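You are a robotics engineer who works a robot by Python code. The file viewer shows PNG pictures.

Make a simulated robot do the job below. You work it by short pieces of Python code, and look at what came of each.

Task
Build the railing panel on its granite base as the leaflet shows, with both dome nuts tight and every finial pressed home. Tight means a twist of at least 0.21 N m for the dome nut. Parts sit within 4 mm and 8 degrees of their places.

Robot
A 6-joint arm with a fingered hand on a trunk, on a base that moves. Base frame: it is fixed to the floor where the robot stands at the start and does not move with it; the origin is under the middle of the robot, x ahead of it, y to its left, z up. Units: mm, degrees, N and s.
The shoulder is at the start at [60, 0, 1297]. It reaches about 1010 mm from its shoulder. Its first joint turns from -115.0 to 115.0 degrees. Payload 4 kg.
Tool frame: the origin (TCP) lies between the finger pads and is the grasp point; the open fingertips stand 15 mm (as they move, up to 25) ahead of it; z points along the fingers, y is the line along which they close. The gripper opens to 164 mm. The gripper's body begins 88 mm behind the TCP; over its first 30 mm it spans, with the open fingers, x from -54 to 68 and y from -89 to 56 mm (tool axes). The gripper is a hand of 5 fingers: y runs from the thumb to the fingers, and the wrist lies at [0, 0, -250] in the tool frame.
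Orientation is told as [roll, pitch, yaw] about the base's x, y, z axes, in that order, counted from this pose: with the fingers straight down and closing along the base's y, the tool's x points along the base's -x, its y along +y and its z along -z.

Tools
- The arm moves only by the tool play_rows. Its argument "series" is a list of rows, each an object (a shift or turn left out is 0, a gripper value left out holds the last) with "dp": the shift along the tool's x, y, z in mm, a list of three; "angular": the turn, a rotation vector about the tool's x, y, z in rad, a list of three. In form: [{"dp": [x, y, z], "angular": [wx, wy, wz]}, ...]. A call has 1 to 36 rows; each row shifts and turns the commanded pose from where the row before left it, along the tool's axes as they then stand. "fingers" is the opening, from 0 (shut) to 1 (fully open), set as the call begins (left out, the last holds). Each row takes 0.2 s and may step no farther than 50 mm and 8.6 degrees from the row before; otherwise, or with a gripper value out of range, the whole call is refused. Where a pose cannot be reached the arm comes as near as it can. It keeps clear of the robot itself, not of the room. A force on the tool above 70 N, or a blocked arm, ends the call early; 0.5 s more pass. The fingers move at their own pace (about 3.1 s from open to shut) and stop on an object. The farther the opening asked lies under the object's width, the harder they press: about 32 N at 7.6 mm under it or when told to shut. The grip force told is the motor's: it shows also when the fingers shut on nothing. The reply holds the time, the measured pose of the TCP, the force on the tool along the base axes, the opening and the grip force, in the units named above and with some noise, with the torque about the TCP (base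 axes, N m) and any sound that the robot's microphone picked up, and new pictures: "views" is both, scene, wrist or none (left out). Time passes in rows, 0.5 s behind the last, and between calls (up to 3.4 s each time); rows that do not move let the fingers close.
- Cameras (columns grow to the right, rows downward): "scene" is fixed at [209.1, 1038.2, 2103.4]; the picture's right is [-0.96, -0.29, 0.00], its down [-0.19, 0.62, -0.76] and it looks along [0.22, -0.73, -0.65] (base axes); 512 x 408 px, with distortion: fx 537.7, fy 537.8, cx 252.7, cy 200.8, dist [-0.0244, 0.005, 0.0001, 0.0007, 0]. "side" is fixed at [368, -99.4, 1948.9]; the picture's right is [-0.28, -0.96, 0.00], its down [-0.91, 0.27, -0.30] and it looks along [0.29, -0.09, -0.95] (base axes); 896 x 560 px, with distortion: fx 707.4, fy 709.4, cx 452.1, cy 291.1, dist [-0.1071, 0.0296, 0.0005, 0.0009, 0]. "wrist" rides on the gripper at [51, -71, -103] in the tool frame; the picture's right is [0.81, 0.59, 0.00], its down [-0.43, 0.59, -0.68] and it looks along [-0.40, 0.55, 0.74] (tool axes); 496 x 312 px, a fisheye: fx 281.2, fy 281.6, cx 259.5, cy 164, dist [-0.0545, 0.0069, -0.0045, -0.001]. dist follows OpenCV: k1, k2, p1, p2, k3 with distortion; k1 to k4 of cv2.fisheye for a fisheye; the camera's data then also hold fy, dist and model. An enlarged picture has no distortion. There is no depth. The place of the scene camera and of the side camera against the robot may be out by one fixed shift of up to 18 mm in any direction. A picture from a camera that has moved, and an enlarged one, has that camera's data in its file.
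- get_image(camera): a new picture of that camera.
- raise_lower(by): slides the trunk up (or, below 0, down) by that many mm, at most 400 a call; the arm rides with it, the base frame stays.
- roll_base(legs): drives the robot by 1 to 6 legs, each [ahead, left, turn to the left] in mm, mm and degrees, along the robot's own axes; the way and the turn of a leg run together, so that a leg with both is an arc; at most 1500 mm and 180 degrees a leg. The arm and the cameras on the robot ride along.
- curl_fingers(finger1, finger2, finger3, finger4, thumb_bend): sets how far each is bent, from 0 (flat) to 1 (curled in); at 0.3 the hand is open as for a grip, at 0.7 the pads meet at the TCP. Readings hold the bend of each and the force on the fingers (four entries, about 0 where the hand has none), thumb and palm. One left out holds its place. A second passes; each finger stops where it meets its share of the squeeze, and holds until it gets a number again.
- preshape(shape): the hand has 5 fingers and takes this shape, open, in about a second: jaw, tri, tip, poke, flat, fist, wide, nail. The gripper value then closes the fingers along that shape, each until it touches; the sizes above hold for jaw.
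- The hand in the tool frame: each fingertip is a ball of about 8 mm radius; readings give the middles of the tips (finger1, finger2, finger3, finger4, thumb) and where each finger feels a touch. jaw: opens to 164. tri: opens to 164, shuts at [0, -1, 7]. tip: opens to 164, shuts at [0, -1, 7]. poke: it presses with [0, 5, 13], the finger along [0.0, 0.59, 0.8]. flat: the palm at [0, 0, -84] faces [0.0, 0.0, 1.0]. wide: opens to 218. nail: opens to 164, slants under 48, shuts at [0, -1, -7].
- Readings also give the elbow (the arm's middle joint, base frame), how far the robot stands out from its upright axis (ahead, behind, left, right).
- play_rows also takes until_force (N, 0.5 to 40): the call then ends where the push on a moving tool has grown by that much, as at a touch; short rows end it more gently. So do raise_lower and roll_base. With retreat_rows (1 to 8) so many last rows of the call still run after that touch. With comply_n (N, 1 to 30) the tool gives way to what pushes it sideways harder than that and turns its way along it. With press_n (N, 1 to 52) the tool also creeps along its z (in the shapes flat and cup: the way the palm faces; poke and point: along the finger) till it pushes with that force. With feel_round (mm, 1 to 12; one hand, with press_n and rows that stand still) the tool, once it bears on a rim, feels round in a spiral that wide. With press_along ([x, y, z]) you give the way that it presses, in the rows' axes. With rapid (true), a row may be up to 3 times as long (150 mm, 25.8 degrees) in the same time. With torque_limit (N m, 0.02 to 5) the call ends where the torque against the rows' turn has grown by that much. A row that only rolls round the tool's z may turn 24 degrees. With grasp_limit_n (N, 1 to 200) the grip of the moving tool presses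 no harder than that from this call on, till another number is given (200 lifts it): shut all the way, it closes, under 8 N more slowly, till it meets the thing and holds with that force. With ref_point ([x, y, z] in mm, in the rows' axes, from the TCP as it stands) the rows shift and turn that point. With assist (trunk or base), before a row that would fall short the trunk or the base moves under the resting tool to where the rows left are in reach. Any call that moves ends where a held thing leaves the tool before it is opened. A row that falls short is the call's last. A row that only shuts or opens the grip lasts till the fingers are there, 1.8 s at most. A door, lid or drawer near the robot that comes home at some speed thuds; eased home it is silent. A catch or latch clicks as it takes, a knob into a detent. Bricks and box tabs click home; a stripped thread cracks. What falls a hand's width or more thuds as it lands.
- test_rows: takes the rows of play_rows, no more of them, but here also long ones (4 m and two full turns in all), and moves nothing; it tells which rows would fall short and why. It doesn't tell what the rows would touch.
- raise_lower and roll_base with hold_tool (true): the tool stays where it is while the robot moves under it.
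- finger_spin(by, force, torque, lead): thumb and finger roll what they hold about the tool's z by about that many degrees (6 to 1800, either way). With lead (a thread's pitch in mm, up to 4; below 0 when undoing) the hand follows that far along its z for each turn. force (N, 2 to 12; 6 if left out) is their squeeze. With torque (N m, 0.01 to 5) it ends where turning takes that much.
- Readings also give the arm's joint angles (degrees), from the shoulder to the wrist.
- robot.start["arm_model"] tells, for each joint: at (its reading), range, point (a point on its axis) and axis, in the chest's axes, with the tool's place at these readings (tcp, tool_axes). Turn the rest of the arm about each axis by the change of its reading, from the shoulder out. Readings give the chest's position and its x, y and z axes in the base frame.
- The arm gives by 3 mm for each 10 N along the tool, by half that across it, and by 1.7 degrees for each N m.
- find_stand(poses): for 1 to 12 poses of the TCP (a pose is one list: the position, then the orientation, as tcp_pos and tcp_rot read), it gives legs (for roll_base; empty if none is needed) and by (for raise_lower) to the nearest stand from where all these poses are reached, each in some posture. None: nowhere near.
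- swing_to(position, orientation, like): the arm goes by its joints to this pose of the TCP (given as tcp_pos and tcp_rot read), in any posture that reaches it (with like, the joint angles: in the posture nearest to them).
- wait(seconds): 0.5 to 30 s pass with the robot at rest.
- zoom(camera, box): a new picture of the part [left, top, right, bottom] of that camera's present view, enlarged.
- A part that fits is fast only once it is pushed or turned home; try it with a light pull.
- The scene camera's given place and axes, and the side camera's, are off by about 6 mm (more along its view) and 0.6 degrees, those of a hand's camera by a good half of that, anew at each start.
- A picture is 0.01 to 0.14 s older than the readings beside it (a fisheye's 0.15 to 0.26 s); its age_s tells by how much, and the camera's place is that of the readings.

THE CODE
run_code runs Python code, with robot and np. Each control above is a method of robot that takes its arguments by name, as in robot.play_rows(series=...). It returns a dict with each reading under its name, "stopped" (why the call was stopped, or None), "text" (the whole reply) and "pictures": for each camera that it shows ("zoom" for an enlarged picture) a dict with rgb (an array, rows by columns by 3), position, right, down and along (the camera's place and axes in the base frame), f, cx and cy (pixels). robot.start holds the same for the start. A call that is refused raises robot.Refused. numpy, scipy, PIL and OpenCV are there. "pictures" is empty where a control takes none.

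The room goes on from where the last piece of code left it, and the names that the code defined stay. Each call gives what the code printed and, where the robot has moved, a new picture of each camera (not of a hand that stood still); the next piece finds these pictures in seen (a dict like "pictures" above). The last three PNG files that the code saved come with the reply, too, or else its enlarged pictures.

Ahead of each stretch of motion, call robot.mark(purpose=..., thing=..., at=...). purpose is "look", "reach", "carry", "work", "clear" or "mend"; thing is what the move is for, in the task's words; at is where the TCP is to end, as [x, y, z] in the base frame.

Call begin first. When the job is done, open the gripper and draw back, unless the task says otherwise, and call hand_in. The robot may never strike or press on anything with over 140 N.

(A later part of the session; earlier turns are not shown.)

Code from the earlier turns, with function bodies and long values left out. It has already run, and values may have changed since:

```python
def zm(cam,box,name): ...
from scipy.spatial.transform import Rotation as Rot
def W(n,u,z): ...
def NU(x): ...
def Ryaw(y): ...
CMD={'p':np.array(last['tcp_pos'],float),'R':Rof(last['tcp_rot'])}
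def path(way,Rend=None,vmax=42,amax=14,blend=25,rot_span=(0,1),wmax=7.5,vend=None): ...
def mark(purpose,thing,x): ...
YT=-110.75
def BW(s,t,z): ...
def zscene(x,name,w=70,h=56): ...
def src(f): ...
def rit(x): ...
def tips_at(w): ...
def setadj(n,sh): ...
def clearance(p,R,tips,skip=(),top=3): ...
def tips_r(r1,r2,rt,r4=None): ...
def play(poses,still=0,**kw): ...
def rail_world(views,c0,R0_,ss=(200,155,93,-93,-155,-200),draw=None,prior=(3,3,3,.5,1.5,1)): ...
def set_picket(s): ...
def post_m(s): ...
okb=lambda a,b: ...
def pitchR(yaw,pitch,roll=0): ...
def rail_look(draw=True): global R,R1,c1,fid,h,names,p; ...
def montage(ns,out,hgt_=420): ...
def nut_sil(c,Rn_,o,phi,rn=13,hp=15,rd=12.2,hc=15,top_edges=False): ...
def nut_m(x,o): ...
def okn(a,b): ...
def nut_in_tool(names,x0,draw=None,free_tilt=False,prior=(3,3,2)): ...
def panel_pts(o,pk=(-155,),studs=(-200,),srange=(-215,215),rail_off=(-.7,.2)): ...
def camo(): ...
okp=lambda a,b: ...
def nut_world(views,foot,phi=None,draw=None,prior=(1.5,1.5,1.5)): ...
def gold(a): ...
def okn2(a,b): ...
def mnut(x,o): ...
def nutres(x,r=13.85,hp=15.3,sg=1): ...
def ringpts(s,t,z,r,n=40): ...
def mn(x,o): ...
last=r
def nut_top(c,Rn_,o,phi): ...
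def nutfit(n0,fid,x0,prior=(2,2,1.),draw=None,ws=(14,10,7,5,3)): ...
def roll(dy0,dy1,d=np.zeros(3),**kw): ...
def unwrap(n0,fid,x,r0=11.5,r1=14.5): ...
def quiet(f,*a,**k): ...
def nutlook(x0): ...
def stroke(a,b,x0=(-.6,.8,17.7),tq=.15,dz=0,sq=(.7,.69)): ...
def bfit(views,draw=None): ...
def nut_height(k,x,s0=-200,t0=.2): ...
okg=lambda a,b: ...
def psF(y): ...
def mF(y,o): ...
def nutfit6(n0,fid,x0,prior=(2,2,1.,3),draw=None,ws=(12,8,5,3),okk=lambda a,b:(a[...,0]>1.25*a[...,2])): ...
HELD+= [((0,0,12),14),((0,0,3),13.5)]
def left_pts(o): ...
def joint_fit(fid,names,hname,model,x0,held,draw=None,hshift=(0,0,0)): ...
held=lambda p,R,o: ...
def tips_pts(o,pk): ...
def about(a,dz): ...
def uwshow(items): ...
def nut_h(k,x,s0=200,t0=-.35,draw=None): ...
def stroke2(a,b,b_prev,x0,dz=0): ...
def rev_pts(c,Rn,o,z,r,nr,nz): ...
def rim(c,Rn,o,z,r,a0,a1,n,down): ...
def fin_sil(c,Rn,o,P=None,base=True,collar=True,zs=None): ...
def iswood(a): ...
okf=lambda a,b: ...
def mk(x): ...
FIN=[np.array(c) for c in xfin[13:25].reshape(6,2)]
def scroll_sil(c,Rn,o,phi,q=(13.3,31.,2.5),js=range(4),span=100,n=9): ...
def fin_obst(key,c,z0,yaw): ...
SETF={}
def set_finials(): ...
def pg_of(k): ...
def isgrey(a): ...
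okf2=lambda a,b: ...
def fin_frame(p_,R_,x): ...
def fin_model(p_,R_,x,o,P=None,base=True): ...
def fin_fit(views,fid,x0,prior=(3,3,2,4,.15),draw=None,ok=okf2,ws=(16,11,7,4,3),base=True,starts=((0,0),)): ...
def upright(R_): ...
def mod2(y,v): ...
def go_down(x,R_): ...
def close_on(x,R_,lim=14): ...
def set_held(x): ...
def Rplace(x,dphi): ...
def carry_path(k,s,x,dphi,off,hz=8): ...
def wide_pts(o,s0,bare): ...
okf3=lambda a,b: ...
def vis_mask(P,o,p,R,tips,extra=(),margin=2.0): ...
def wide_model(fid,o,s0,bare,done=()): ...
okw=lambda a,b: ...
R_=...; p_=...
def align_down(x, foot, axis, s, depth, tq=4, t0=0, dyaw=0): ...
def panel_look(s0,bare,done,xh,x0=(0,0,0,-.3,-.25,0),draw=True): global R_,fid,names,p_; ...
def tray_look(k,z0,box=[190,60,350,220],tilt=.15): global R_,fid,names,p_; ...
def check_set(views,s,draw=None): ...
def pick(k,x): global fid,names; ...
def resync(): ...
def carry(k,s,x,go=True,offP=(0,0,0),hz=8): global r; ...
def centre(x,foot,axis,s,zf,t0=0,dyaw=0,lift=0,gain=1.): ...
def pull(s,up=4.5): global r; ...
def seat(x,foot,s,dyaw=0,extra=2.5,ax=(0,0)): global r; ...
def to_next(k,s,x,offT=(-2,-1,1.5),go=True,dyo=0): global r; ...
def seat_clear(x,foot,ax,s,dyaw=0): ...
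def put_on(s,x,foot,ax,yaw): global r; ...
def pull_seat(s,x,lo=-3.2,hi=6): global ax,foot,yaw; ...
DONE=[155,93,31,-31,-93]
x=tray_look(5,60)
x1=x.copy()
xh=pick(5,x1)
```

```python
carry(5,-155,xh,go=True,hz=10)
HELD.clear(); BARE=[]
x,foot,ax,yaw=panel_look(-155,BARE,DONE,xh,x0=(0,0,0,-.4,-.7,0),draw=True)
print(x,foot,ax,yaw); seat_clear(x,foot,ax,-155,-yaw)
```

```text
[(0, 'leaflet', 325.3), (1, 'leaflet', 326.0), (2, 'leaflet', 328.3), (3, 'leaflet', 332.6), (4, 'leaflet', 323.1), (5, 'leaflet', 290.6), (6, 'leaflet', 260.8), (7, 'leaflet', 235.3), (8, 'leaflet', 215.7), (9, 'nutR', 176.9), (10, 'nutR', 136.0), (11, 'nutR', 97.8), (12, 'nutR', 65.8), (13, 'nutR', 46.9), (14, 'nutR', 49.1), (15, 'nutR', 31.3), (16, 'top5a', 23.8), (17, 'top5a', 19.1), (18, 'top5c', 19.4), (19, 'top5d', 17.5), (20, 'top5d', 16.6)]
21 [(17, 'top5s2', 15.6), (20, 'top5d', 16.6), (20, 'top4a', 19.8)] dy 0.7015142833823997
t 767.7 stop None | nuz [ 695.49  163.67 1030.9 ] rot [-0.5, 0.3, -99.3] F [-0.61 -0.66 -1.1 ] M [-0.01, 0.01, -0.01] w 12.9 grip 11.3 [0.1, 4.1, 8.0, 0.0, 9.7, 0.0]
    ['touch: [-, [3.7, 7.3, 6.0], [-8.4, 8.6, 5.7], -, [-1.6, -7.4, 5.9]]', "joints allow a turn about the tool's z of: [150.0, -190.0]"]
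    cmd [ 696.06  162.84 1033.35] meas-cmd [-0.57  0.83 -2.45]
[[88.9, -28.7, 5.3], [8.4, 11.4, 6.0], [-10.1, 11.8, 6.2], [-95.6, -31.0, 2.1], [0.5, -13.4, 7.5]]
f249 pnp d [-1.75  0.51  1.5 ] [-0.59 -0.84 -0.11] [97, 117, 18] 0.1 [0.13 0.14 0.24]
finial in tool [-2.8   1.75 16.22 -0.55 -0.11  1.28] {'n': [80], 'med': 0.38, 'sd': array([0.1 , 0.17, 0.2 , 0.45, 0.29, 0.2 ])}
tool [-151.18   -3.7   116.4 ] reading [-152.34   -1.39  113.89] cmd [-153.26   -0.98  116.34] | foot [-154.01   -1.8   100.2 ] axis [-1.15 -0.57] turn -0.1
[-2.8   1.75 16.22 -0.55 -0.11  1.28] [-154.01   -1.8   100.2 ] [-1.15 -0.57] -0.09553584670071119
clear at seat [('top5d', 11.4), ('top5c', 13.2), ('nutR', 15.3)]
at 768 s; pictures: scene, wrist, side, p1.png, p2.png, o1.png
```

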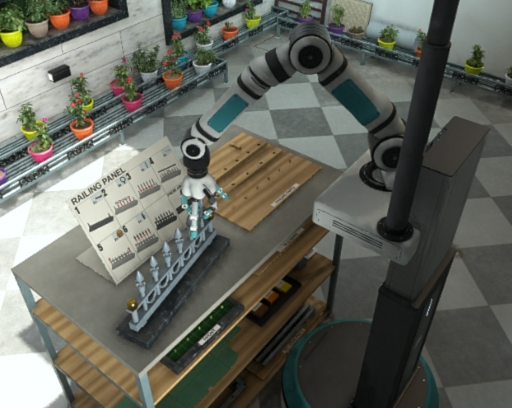

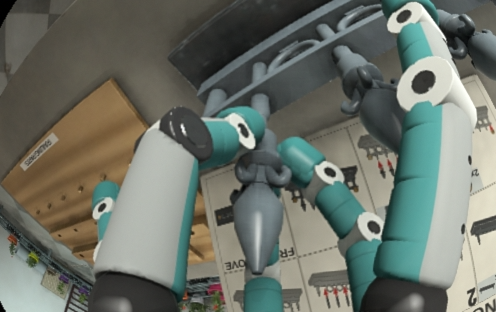

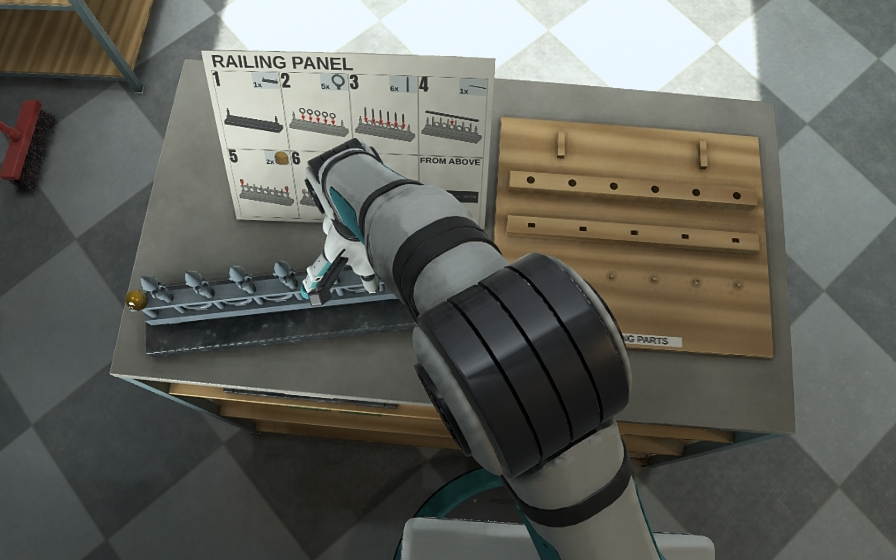

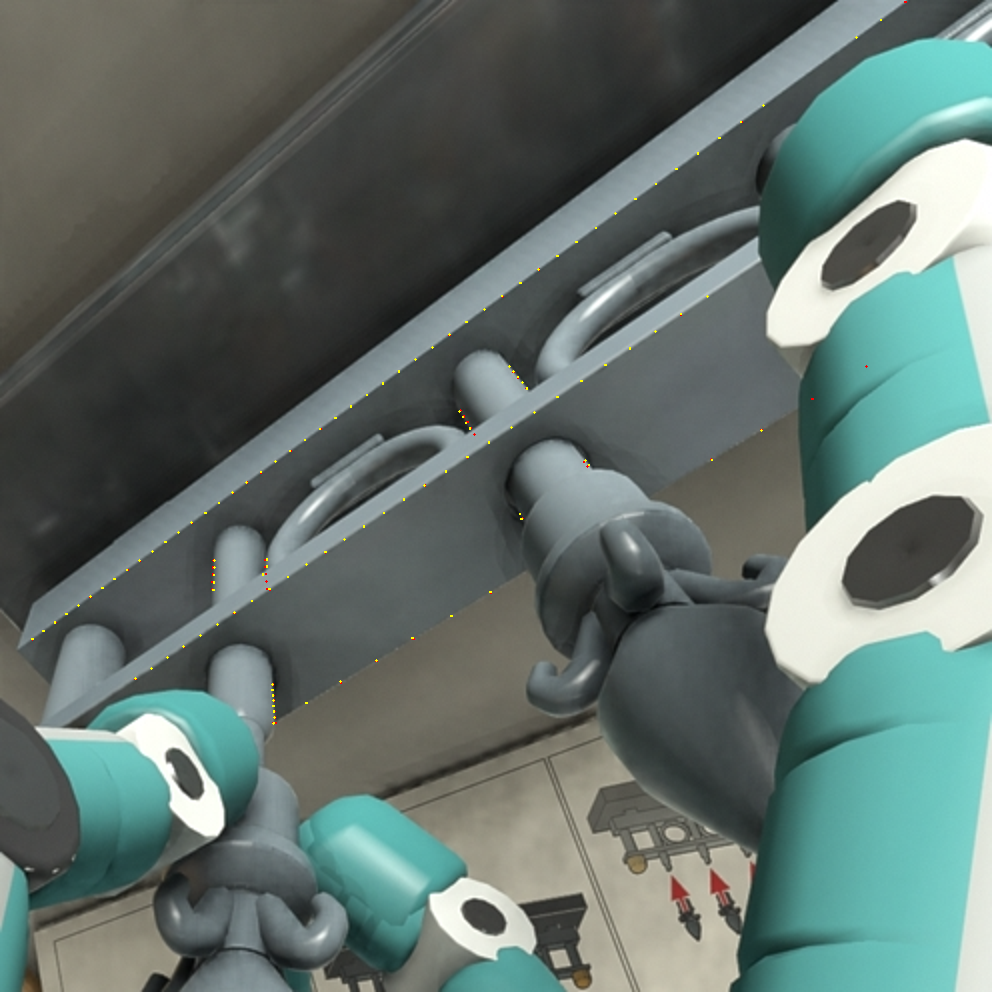

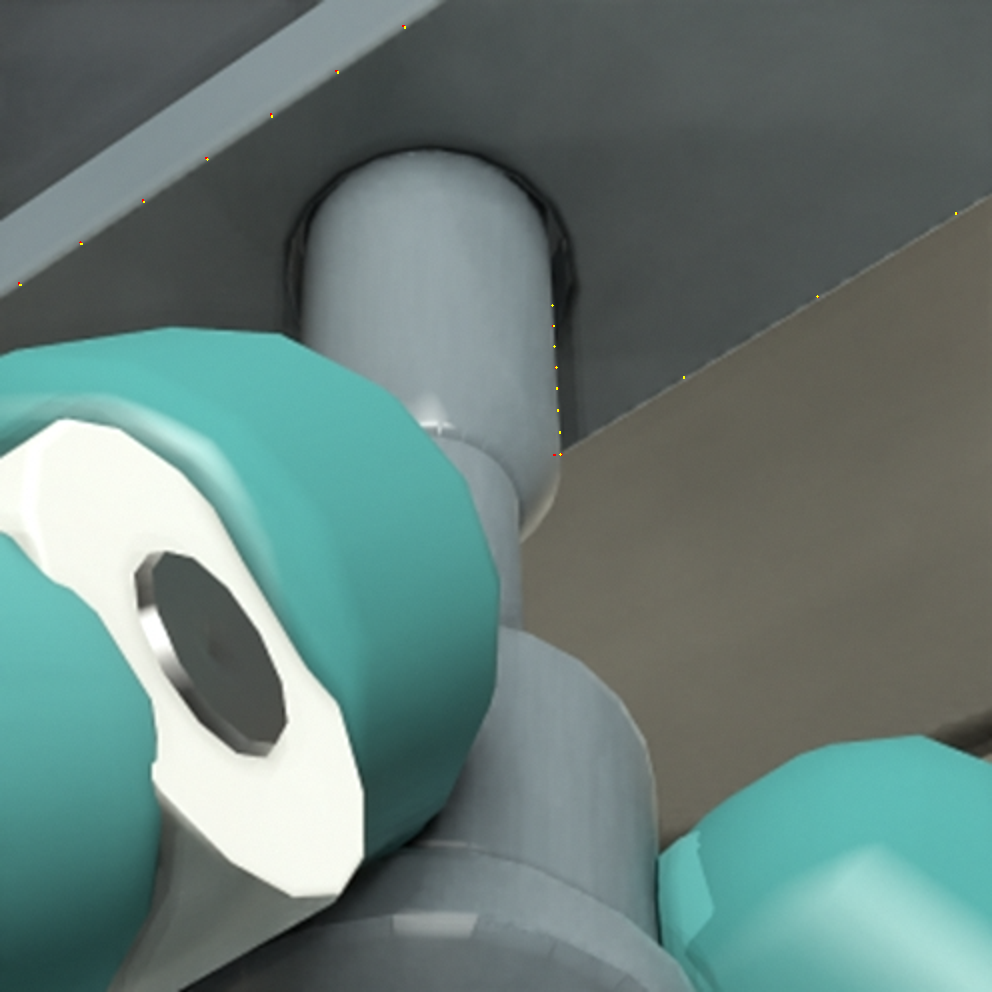

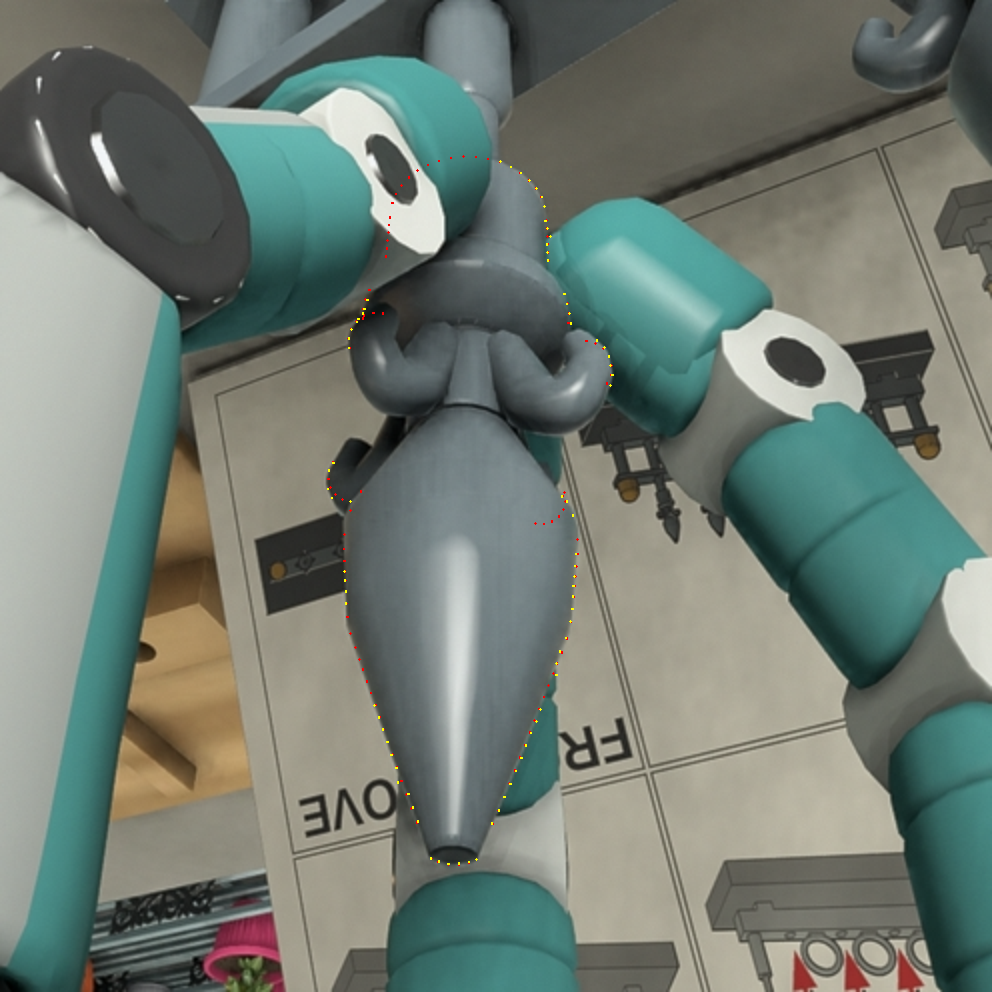

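```python
x,foot,ax,yaw=put_on(-155,x,foot,ax,1.0)
print(x,foot,ax,yaw)
```

```text
t 768.6 stop None | nuz [ 696.68  163.05 1024.8 ] rot [-0.6, -0.8, -99.2] F [-0.42  0.27 -0.5 ] M [0.01, 0.01, 0.0] w 14.2 grip 11.2 [0.0, 3.8, 8.2, 0.0, 9.7, 0.0]
    ['touch: [-, [3.4, 6.4, 6.4], [-7.1, 7.1, 6.4], -, [-2.1, -8.2, 6.1]]', "joints allow a turn about the tool's z of: [140.0, -190.0]"]
    cmd [ 698.1   162.51 1026.11] meas-cmd [-1.42  0.53 -1.31]
f250 pnp d [-1.17 -0.24  1.72] [-0.54 -0.78 -0.15] [94, 113, 17] 0.11 [0.12 0.14 0.25]
finial in tool [-2.31  1.81 15.83  0.83 -1.1   2.04] {'n': [80], 'med': 0.4, 'sd': array([0.1 , 0.18, 0.21, 0.44, 0.29, 0.21])}
tool [-152.72   -1.98  109.8 ] reading [-153.18   -0.34  107.79] cmd [-153.96    0.96  109.1 ] | foot [-155.34   -0.08   94.02] axis [-0.89 -1.34] turn 1.3
t 771.2 stop stopped in row 10: the force on the tool changed by as much as was asked; the commanded pose now lies on the row's line, as far along as the tool got | nuz [ 697.24  163.26 1007.6 ] rot [-0.6, -0.8, -99.2] F [-0.32 -0.01 -0.2 ] M [0.0, -0.01, 0.0] w 14.3 grip 15.0 [0.0, 5.8, 11.5, 0.1, 14.2, 0.0]
    ['touch: [-, [4.6, 7.0, 6.0], [-7.3, 8.1, 6.5], -, [-1.2, -7.9, 6.0]]', "joints allow a turn about the tool's z of: [140.0, -190.0]", 'heard: snap', "stopped in row 10: the force on the tool changed by as much as was asked; the commanded pose now lies on the row's line, as far along as the tool got"]
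    cmd [ 697.24  163.26 1007.6 ] meas-cmd [0. 0. 0.]
['heard: snap']
f251 pnp d [-1.21 -0.12  2.36] [-0.46 -0.77 -0.17] [93, 106, 13] 0.12 [0.11 0.11 0.21]
finial in tool [-2.77  2.2  15.37  1.17 -0.05  1.47] {'n': [76], 'med': 0.52, 'sd': array([0.11, 0.21, 0.21, 0.51, 0.34, 0.23])}
tool [-152.45   -1.64   94.32] reading [-153.07    0.25   90.59] cmd [-153.86    1.55   91.9 ] | foot [-155.5     0.65   79.02] axis [-0.36 -0.3 ] turn 1.6
[-2.77  2.2  15.37  1.17 -0.05  1.47] [-155.5     0.65   79.02] [-0.36 -0.3 ] 1.6298240714139398
at 771 s; pictures: scene, wrist, side, w251_1.png, w251_2.png, w251_3.png
```

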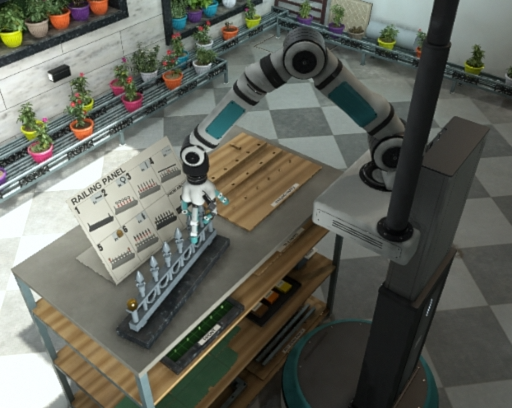

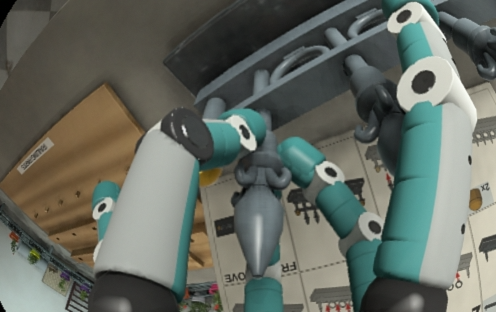

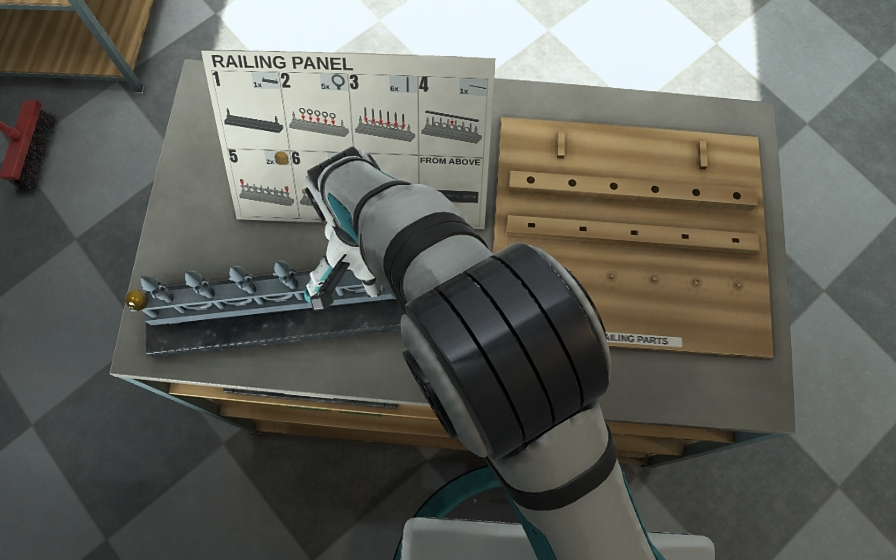

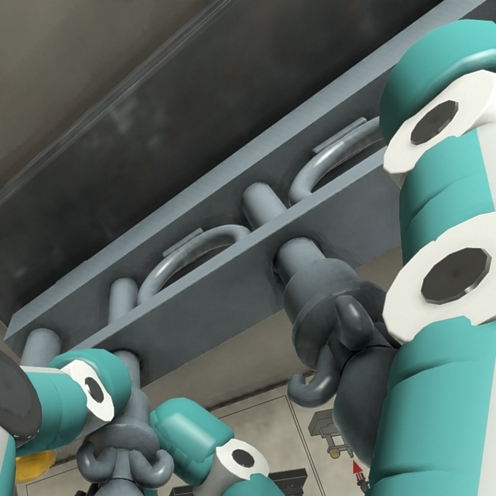

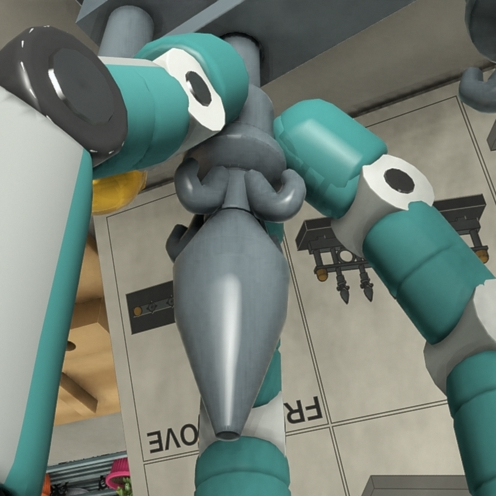

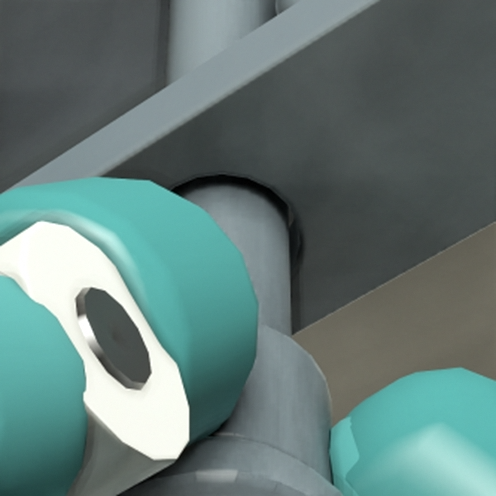

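```python
x=pull_seat(-155,x,lo=-2.5)
print(x,foot,ax,yaw)
```

```text
t 772.7 stop None | nuz [ 697.56  162.41 1014.8 ] rot [-0.6, -0.8, -99.2] F [-0.56 -0.21 -0.9 ] M [0.03, -0.01, -0.01] w 13.9 grip 11.5 [0.1, 3.1, 8.7, 0.0, 9.8, 0.0]
    ['mean force: [-0.23, 0.08, -1.18]', 'touch: [-, [3.9, 7.5, 6.7], [-7.1, 7.8, 5.7], -, [-1.8, -8.3, 6.7]]', "joints allow a turn about the tool's z of: [140.0, -190.0]"]
    cmd [ 698.66  162.72 1013.41] meas-cmd [-1.1  -0.31  1.39]
['wrist_force: [-0.6, 0.0, -0.9]', 'mean force: [-0.23, 0.08, -1.18]', 'finger_force: 11.5', 'finger forces: [0.1, 3.1, 8.7, 0.0, 9.8, 0.0]']
f252 pnp d [-0.59  0.14 -1.89] [-0.51 -0.47 -0.24] [90, 108, 15] 0.11 [0.12 0.13 0.23]
finial in tool [-2.41  1.94 15.96  1.34 -0.06  1.51] {'n': [76], 'med': 0.42, 'sd': array([0.11, 0.21, 0.22, 0.59, 0.36, 0.24])}
tool [-152.86   -1.05   95.33] reading [-153.96    0.41   97.79] cmd [-153.86    1.55   96.4 ] | foot [-155.6     0.89   79.42] axis [-0.24 -0.01] turn 1.7
pull Fz -1.18
CHECK: not sure it holds
[-2.41  1.94 15.96  1.34 -0.06  1.51] [-155.6     0.89   79.42] [-0.24 -0.01] 1.733682529254568
at 773 s; pictures: scene, wrist, side, w252_1.png, w252_2.png, w252_3.png
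```

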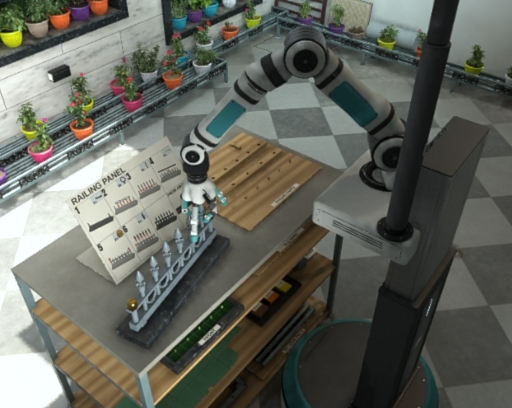

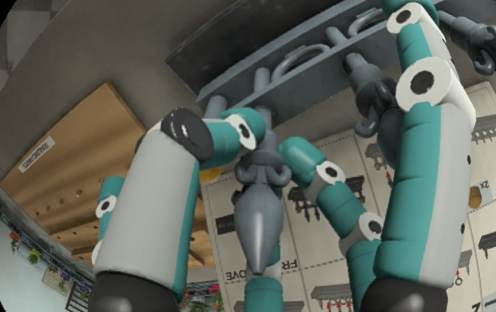

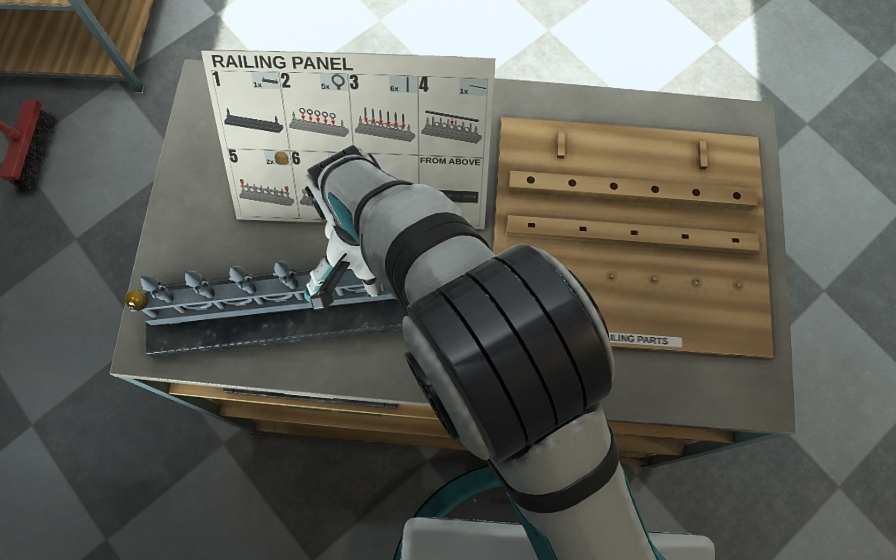

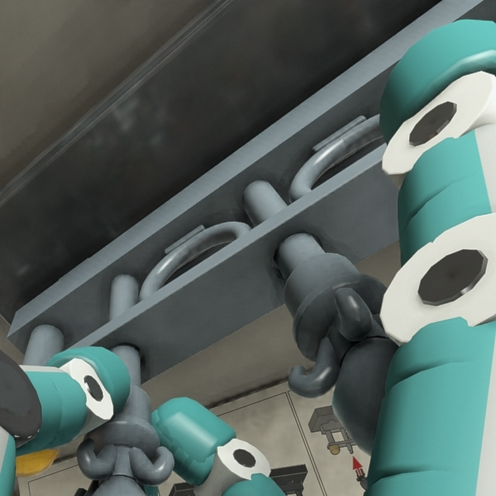

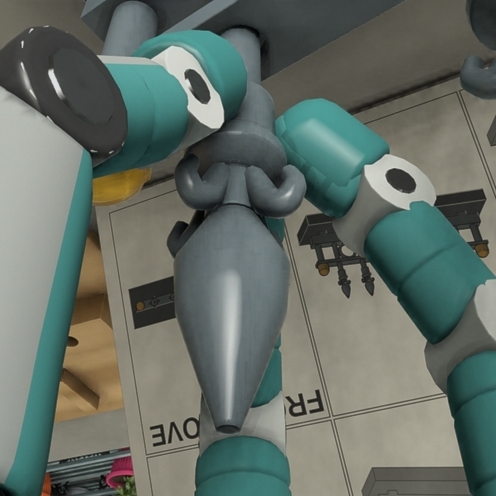

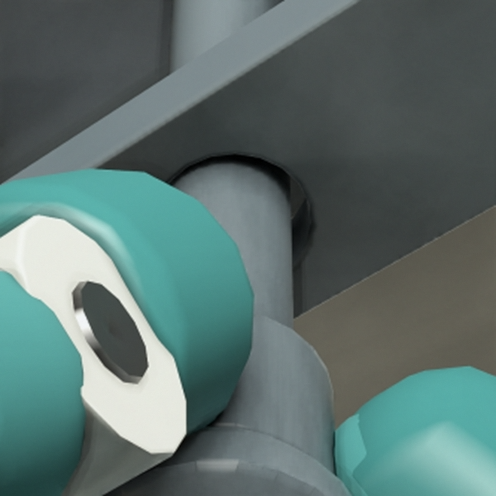

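```python
r=robot.wait(seconds=1.5); print(r['text'])
```

```text
time_s: 774.2
tcp_pos: [710.1, -93.4, 1014.8]
tcp_rot: [-0.6, -0.8, -99.2]
wrist_force: [-0.2, 0.6, -1.6]
mean force: [0.08, 0.05, -1.4]
moment: [0.0, 0.01, -0.01]
width: 13.9
finger_force: 11.2
shape: tip
bend: [0.27, 0.67, 0.67, 0.27, 0.67]
finger forces: [0.0, 2.3, 9.0, 0.1, 9.8, 0.0]
fingertips: [[89.5, -29.0, 5.7], [9.3, 12.1, 6.4], [-9.6, 11.8, 5.9], [-89.3, -28.9, 4.5], [0.0, -13.3, 5.5]]
touch: [-, [3.9, 7.5, 5.9], [-6.9, 8.1, 5.1], -, [-2.0, -7.9, 6.0]]
joint angles: [-34.7, 37.6, 0.0, 103.2, -0.6, 40.0, 24.1]
elbow: [431.7, -162.8, 1553.0]
trunk travel left (down, up): [-825.0, 165.0]
robot x, y, heading: [137.1, -201.2, -20.7]
stands out: [561.0, 337.0, 396.0, 308.0]
chest position: [140.2, -200.9, 1296.1]
chest axes: [[0.9368, -0.3498, -0.0015], [0.3498, 0.9368, -0.0021], [0.0021, 0.0014, 1.0]]
at 774 s; pictures: scene, wrist, side
```

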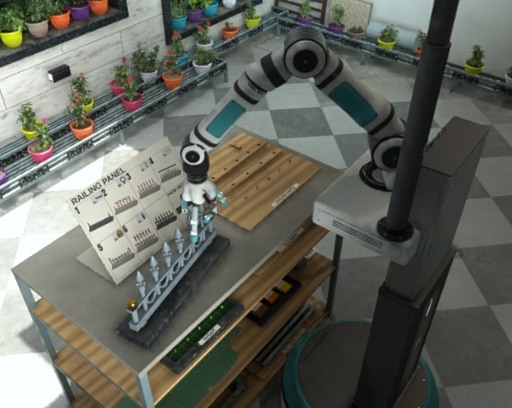

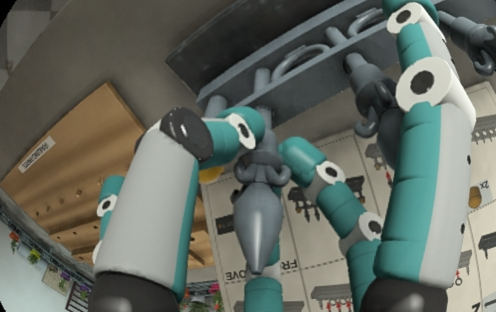

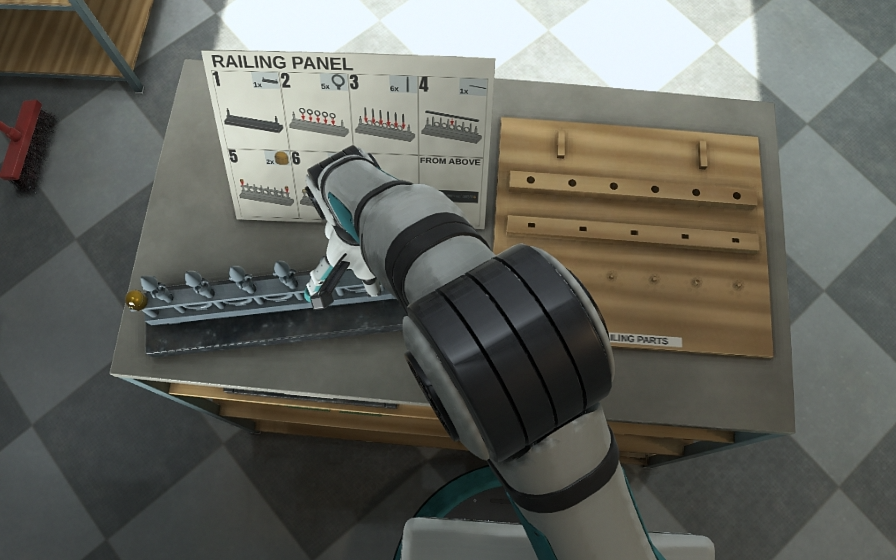

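```python
f2=foot.copy(); f2[2]=81.3
seat(x,f2,-155,dyaw=-1,extra=2.0)
x,foot,ax,yaw=panel_look(-155,BARE,DONE,x,x0=(0,0,0,-.5,-.7,0),draw=False)
print(x,foot,ax,yaw)
# plan the last withdrawal
SETF[5]=-155; HELD.clear(); set_finials(); resync()
def withdraw(x,go):
    global r
    p0=CMD['p'].copy(); R0_=CMD['R'].copy(); dd=R0_@np.array([x[0]+.3,x[1]-.8,0])*.8; true_off=p_-p0
    pre=[(p0+dd*f+[0,0,z],R0_) for f,z in ((0,1),(0,3),(.5,4),(1,5),(1,8))]
    CMD['p']=pre[-1][0].copy(); c=NU(CMD['p']); end=W(690,-110,1160)
    ps=pre+path([W(c[0],c[1],1105),end],Ryaw(YT),vmax=42,amax=11,blend=[24],rot_span=(.4,.95),vend=8); CMD['p']=p0; CMD['R']=R0_
    cl=[(j,)+tuple(clearance(p+true_off*np.array([1,1,0])-[0,0,2],R,tips_at(44 if j<9 else 70),top=1)[0]) for j,(p,R) in enumerate(ps)]; print(cl[2:])
    if not go: return
    assert min(c_[2] for c_ in cl[2:])>2
    mark('clear','finial',end); r=play(ps,fingers=.3,grasp_limit_n=16); print(r['fingertips'])
withdraw(x,False)
```

```text
t 775.7 stop None | nuz [ 697.57  162.95 1008.4 ] rot [-0.6, -0.8, -100.2] F [-1.38  0.55  2.3 ] M [-0.01, 0.03, 0.0] w 14.1 grip 16.0 [0.1, 5.3, 13.1, 0.0, 15.6, 0.0]
    ['mean force: [0.19, 0.01, 2.89]', 'touch: [-, [3.7, 6.9, 4.5], [-7.5, 8.6, 6.7], -, [-1.9, -7.8, 5.8]]', "joints allow a turn about the tool's z of: [140.0, -190.0]"]
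    cmd [ 698.01  163.06 1007.81] meas-cmd [-0.44 -0.11  0.59]
['mean force: [0.19, 0.01, 2.89]']
f253 pnp d [-1.68 -0.3   2.15] [-0.45 -0.85 -0.03] [91, 106, 14] 0.14 [0.13 0.11 0.2 ]
finial in tool [-2.75  1.43 15.14  0.49 -0.45  0.96] {'n': [77], 'med': 0.42, 'sd': array([0.12, 0.23, 0.2 , 0.53, 0.35, 0.23])}
tool [-152.29   -1.95   94.35] reading [-153.43    0.52   91.39] cmd [-153.41    0.97   90.8 ] | foot [-155.34   -0.47   79.27] axis [ 0.16 -0.72] turn 0.1
[-2.75  1.43 15.14  0.49 -0.45  0.96] [-155.34   -0.47   79.27] [ 0.16 -0.72] 0.1225826789167253
[(2, 'top6a', 7.4), (3, 'top6a', 8.1), (4, 'top6a', 8.1), (5, 'top6a', 8.1), (6, 'top6s2', 6.7), (7, 'top6a', 11.2), (8, 'top6d', 22.7), (9, 'top6d', 37.2), (10, 'top6d', 66.3), (11, 'top6d', 78.7), (12, 'top6d', 98.4), (13, 'top6d', 123.2), (14, 'top6d', 145.4), (15, 'top6d', 162.7), (16, 'top6d', 174.4), (17, 'top6d', 179.4)]
at 776 s; pictures: scene, wrist, side, w253_1.png, w253_2.png, w253_3.png
```

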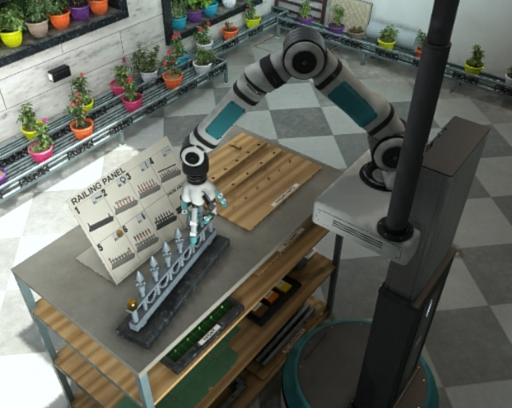

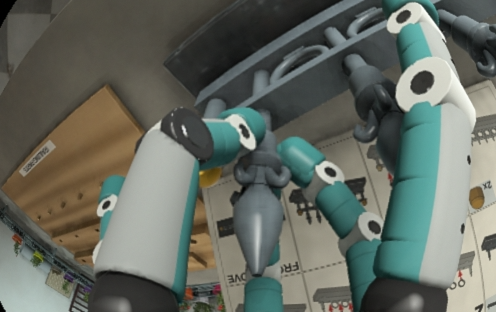

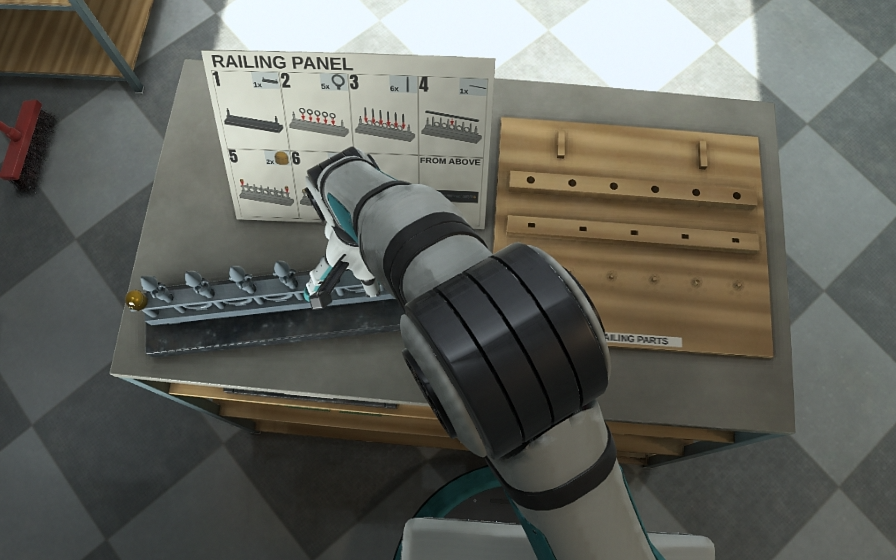

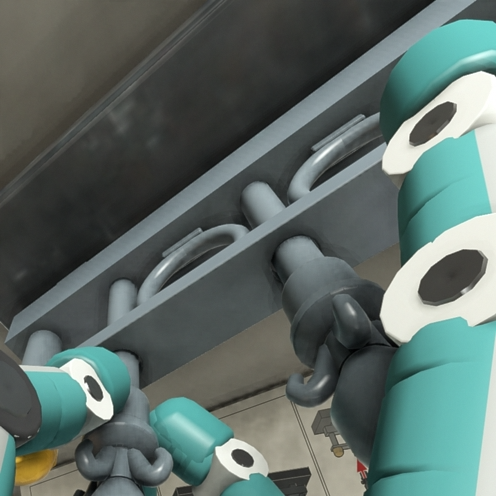

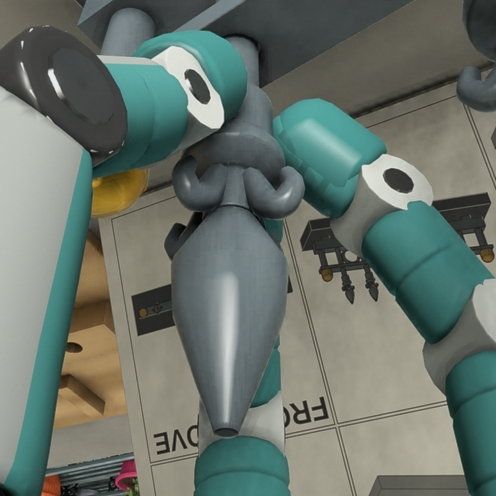

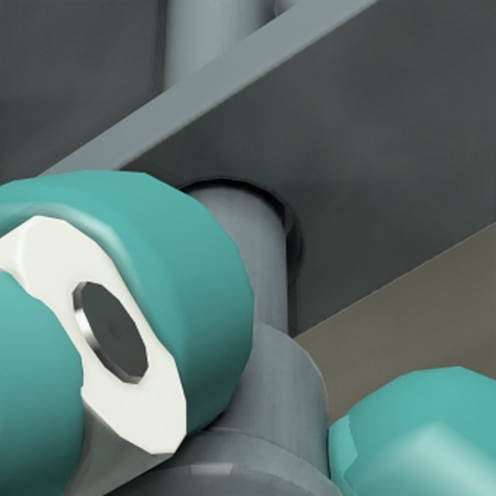

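```python
withdraw(x,True)
DONE=[155,93,31,-31,-93,-155]
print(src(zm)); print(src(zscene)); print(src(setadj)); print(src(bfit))
```

```text
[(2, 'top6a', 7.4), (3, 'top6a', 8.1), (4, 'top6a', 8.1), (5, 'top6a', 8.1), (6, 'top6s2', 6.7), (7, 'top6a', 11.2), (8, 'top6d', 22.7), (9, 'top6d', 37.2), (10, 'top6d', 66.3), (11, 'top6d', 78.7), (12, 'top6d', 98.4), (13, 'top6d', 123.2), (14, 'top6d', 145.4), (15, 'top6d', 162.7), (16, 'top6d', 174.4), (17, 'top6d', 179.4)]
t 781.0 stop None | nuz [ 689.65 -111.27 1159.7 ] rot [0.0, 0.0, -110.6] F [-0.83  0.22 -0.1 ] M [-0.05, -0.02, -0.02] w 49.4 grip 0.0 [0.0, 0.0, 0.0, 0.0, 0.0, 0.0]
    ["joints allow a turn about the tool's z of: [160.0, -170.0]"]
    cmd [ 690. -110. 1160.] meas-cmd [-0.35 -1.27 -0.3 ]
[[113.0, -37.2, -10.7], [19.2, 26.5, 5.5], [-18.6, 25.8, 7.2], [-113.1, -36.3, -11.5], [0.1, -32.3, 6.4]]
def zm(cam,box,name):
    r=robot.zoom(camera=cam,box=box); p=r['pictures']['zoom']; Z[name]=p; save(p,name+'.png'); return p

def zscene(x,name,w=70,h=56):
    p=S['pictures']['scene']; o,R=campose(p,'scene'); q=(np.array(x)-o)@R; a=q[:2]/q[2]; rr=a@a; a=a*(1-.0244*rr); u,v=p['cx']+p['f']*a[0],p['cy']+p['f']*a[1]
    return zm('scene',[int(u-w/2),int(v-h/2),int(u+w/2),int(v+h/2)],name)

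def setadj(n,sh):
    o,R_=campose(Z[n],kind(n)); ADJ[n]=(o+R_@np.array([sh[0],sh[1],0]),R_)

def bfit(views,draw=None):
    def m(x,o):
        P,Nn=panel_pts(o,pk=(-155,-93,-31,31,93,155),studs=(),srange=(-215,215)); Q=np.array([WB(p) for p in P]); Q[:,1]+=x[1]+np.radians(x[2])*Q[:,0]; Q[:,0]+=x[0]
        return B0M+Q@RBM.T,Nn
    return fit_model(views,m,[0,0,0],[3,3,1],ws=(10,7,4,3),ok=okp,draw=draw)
at 781 s; pictures: scene, wrist, side
```

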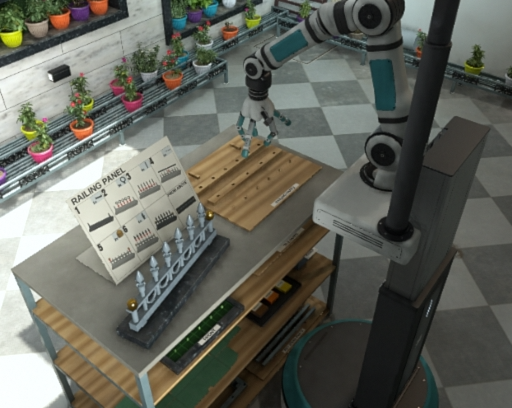

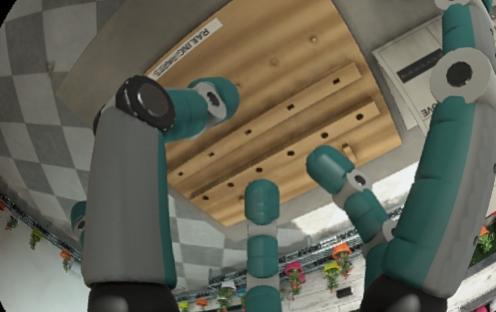

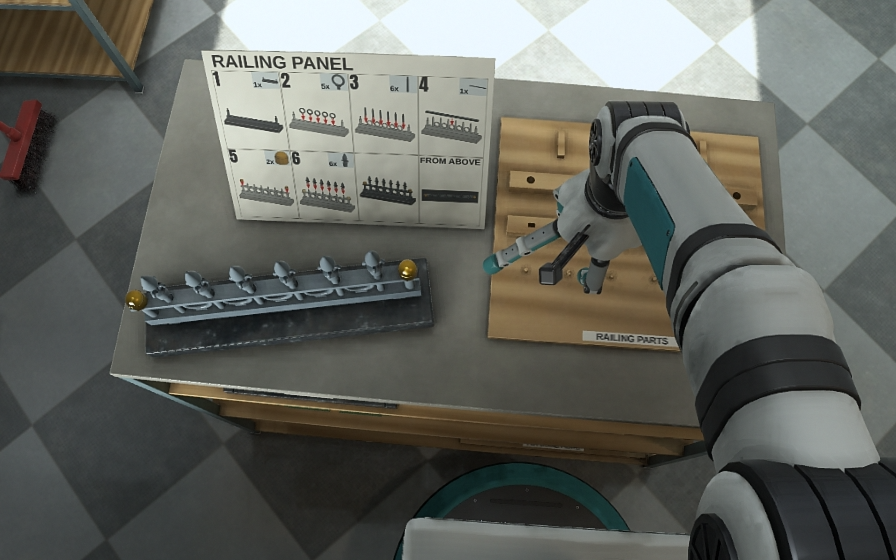

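```python
uv={155:(156,288),93:(199,284),31:(241,279),-31:(285,274),-93:(330,269),-155:(375,264)}
res={}
for s,(u,v) in uv.items():
    zscene(BW(s,0,110),'hA'); zm('side',[u-64,v-40,u+64,v+40],'sA'); setadj('sA',(.38,.67))
    print(s,end=' '); res[s]=check_set(['hA','sA'],s)
zm('side',[115,225,285,360],'fL'); zm('side',[270,215,440,350],'fR'); zm('scene',[105,195,245,355],'fS')
```

```text
155 set finial [154.93   0.54  76.63   2.43  -0.36  -0.01] [77, 61] 0.41
93 set finial [93.02  0.03 77.06 -0.09 -0.12 -0.06] [83, 56] 0.34
31 set finial [31.43  0.37 76.63 -0.15 -0.19 -0.07] [86, 58] 0.38
-31 set finial [-30.58   0.5   76.29   0.51  -0.34   0.2 ] [86, 73] 0.37
-93 set finial [-93.69   0.96  76.09  -4.6   -0.53   0.44] [90, 66] 0.5
-155 set finial [-155.7     1.26   76.85   -0.14   -1.05    0.27] [86, 65] 0.43
at 781 s; pictures: fL.png, fR.png, fS.png
```

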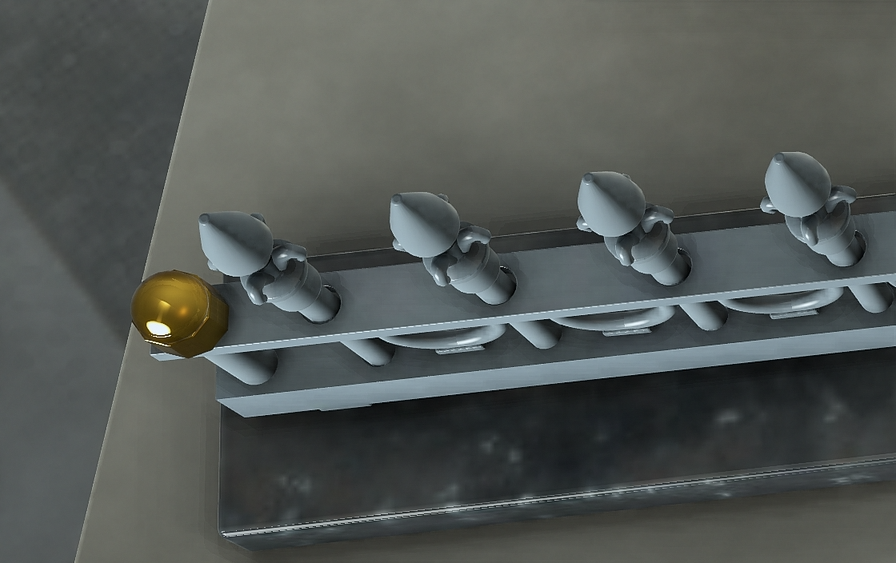

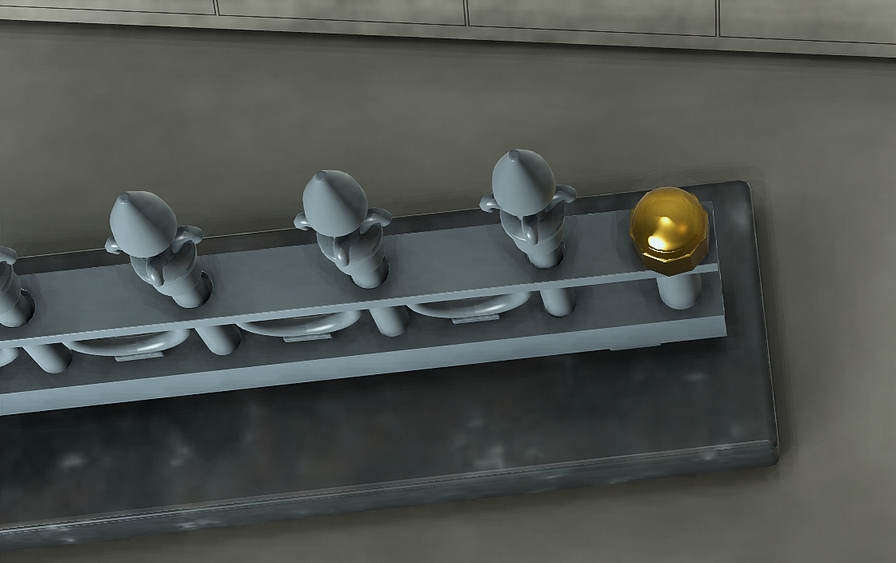

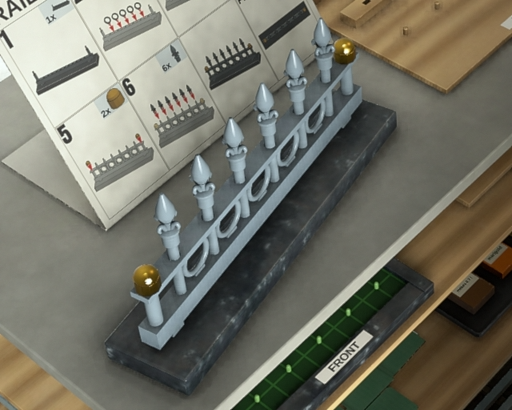

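```python
for s in (-93,155,-155):
    u,v=uv[s]
    for k in range(3):
        zscene(BW(s,0,110),'hA',w=84,h=68); zm('side',[u-74,v-46,u+74,v+46],'sA'); setadj('sA',(.38,.67))
        print(s,end=' '); check_set(['hA','sA'],s)
for n in ('w249_1','w250_1','w253_1'):
    try:
        print(n,end=' '); check_set([n],-93,draw=['q.png'] if n=='w249_1' else None)
    except Exception as e: print(e)
```

```text
-93 set finial [-93.8    1.01  75.72  -4.77  -0.5    0.58] [90, 64] 0.45
-93 set finial [-93.75   1.01  75.68  -4.74  -0.47   0.52] [89, 65] 0.44
-93 set finial [-93.71   1.05  75.69  -4.67  -0.51   0.48] [88, 65] 0.45
155 set finial [154.27  -0.34  76.75   3.03   0.4    0.56] [76, 56] 0.41
155 set finial [154.14  -0.15  76.77   2.43   0.22   0.68] [81, 60] 0.5
155 set finial [154.25  -0.34  76.75   3.06   0.4    0.57] [77, 56] 0.41
-155 set finial [-155.65    1.43   76.51    0.13   -1.13    0.19] [89, 64] 0.45
-155 set finial [-155.53    1.18   76.51    0.44   -0.88    0.05] [89, 62] 0.43
-155 set finial [-155.61    1.3    76.51    0.12   -0.99    0.14] [90, 63] 0.44
w249_1 set finial [-92.85  -0.97  78.94  -3.15  -0.76   0.29] [48] 0.4
w250_1 set finial [-92.85  -1.12  78.     0.27  -0.22   0.25] [40] 0.41
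w253_1 set finial [-92.83  -0.82  77.4   -0.5    0.09  -0.04] [37] 0.31
at 781 s; pictures: hA.png, sA.png, q.png
```

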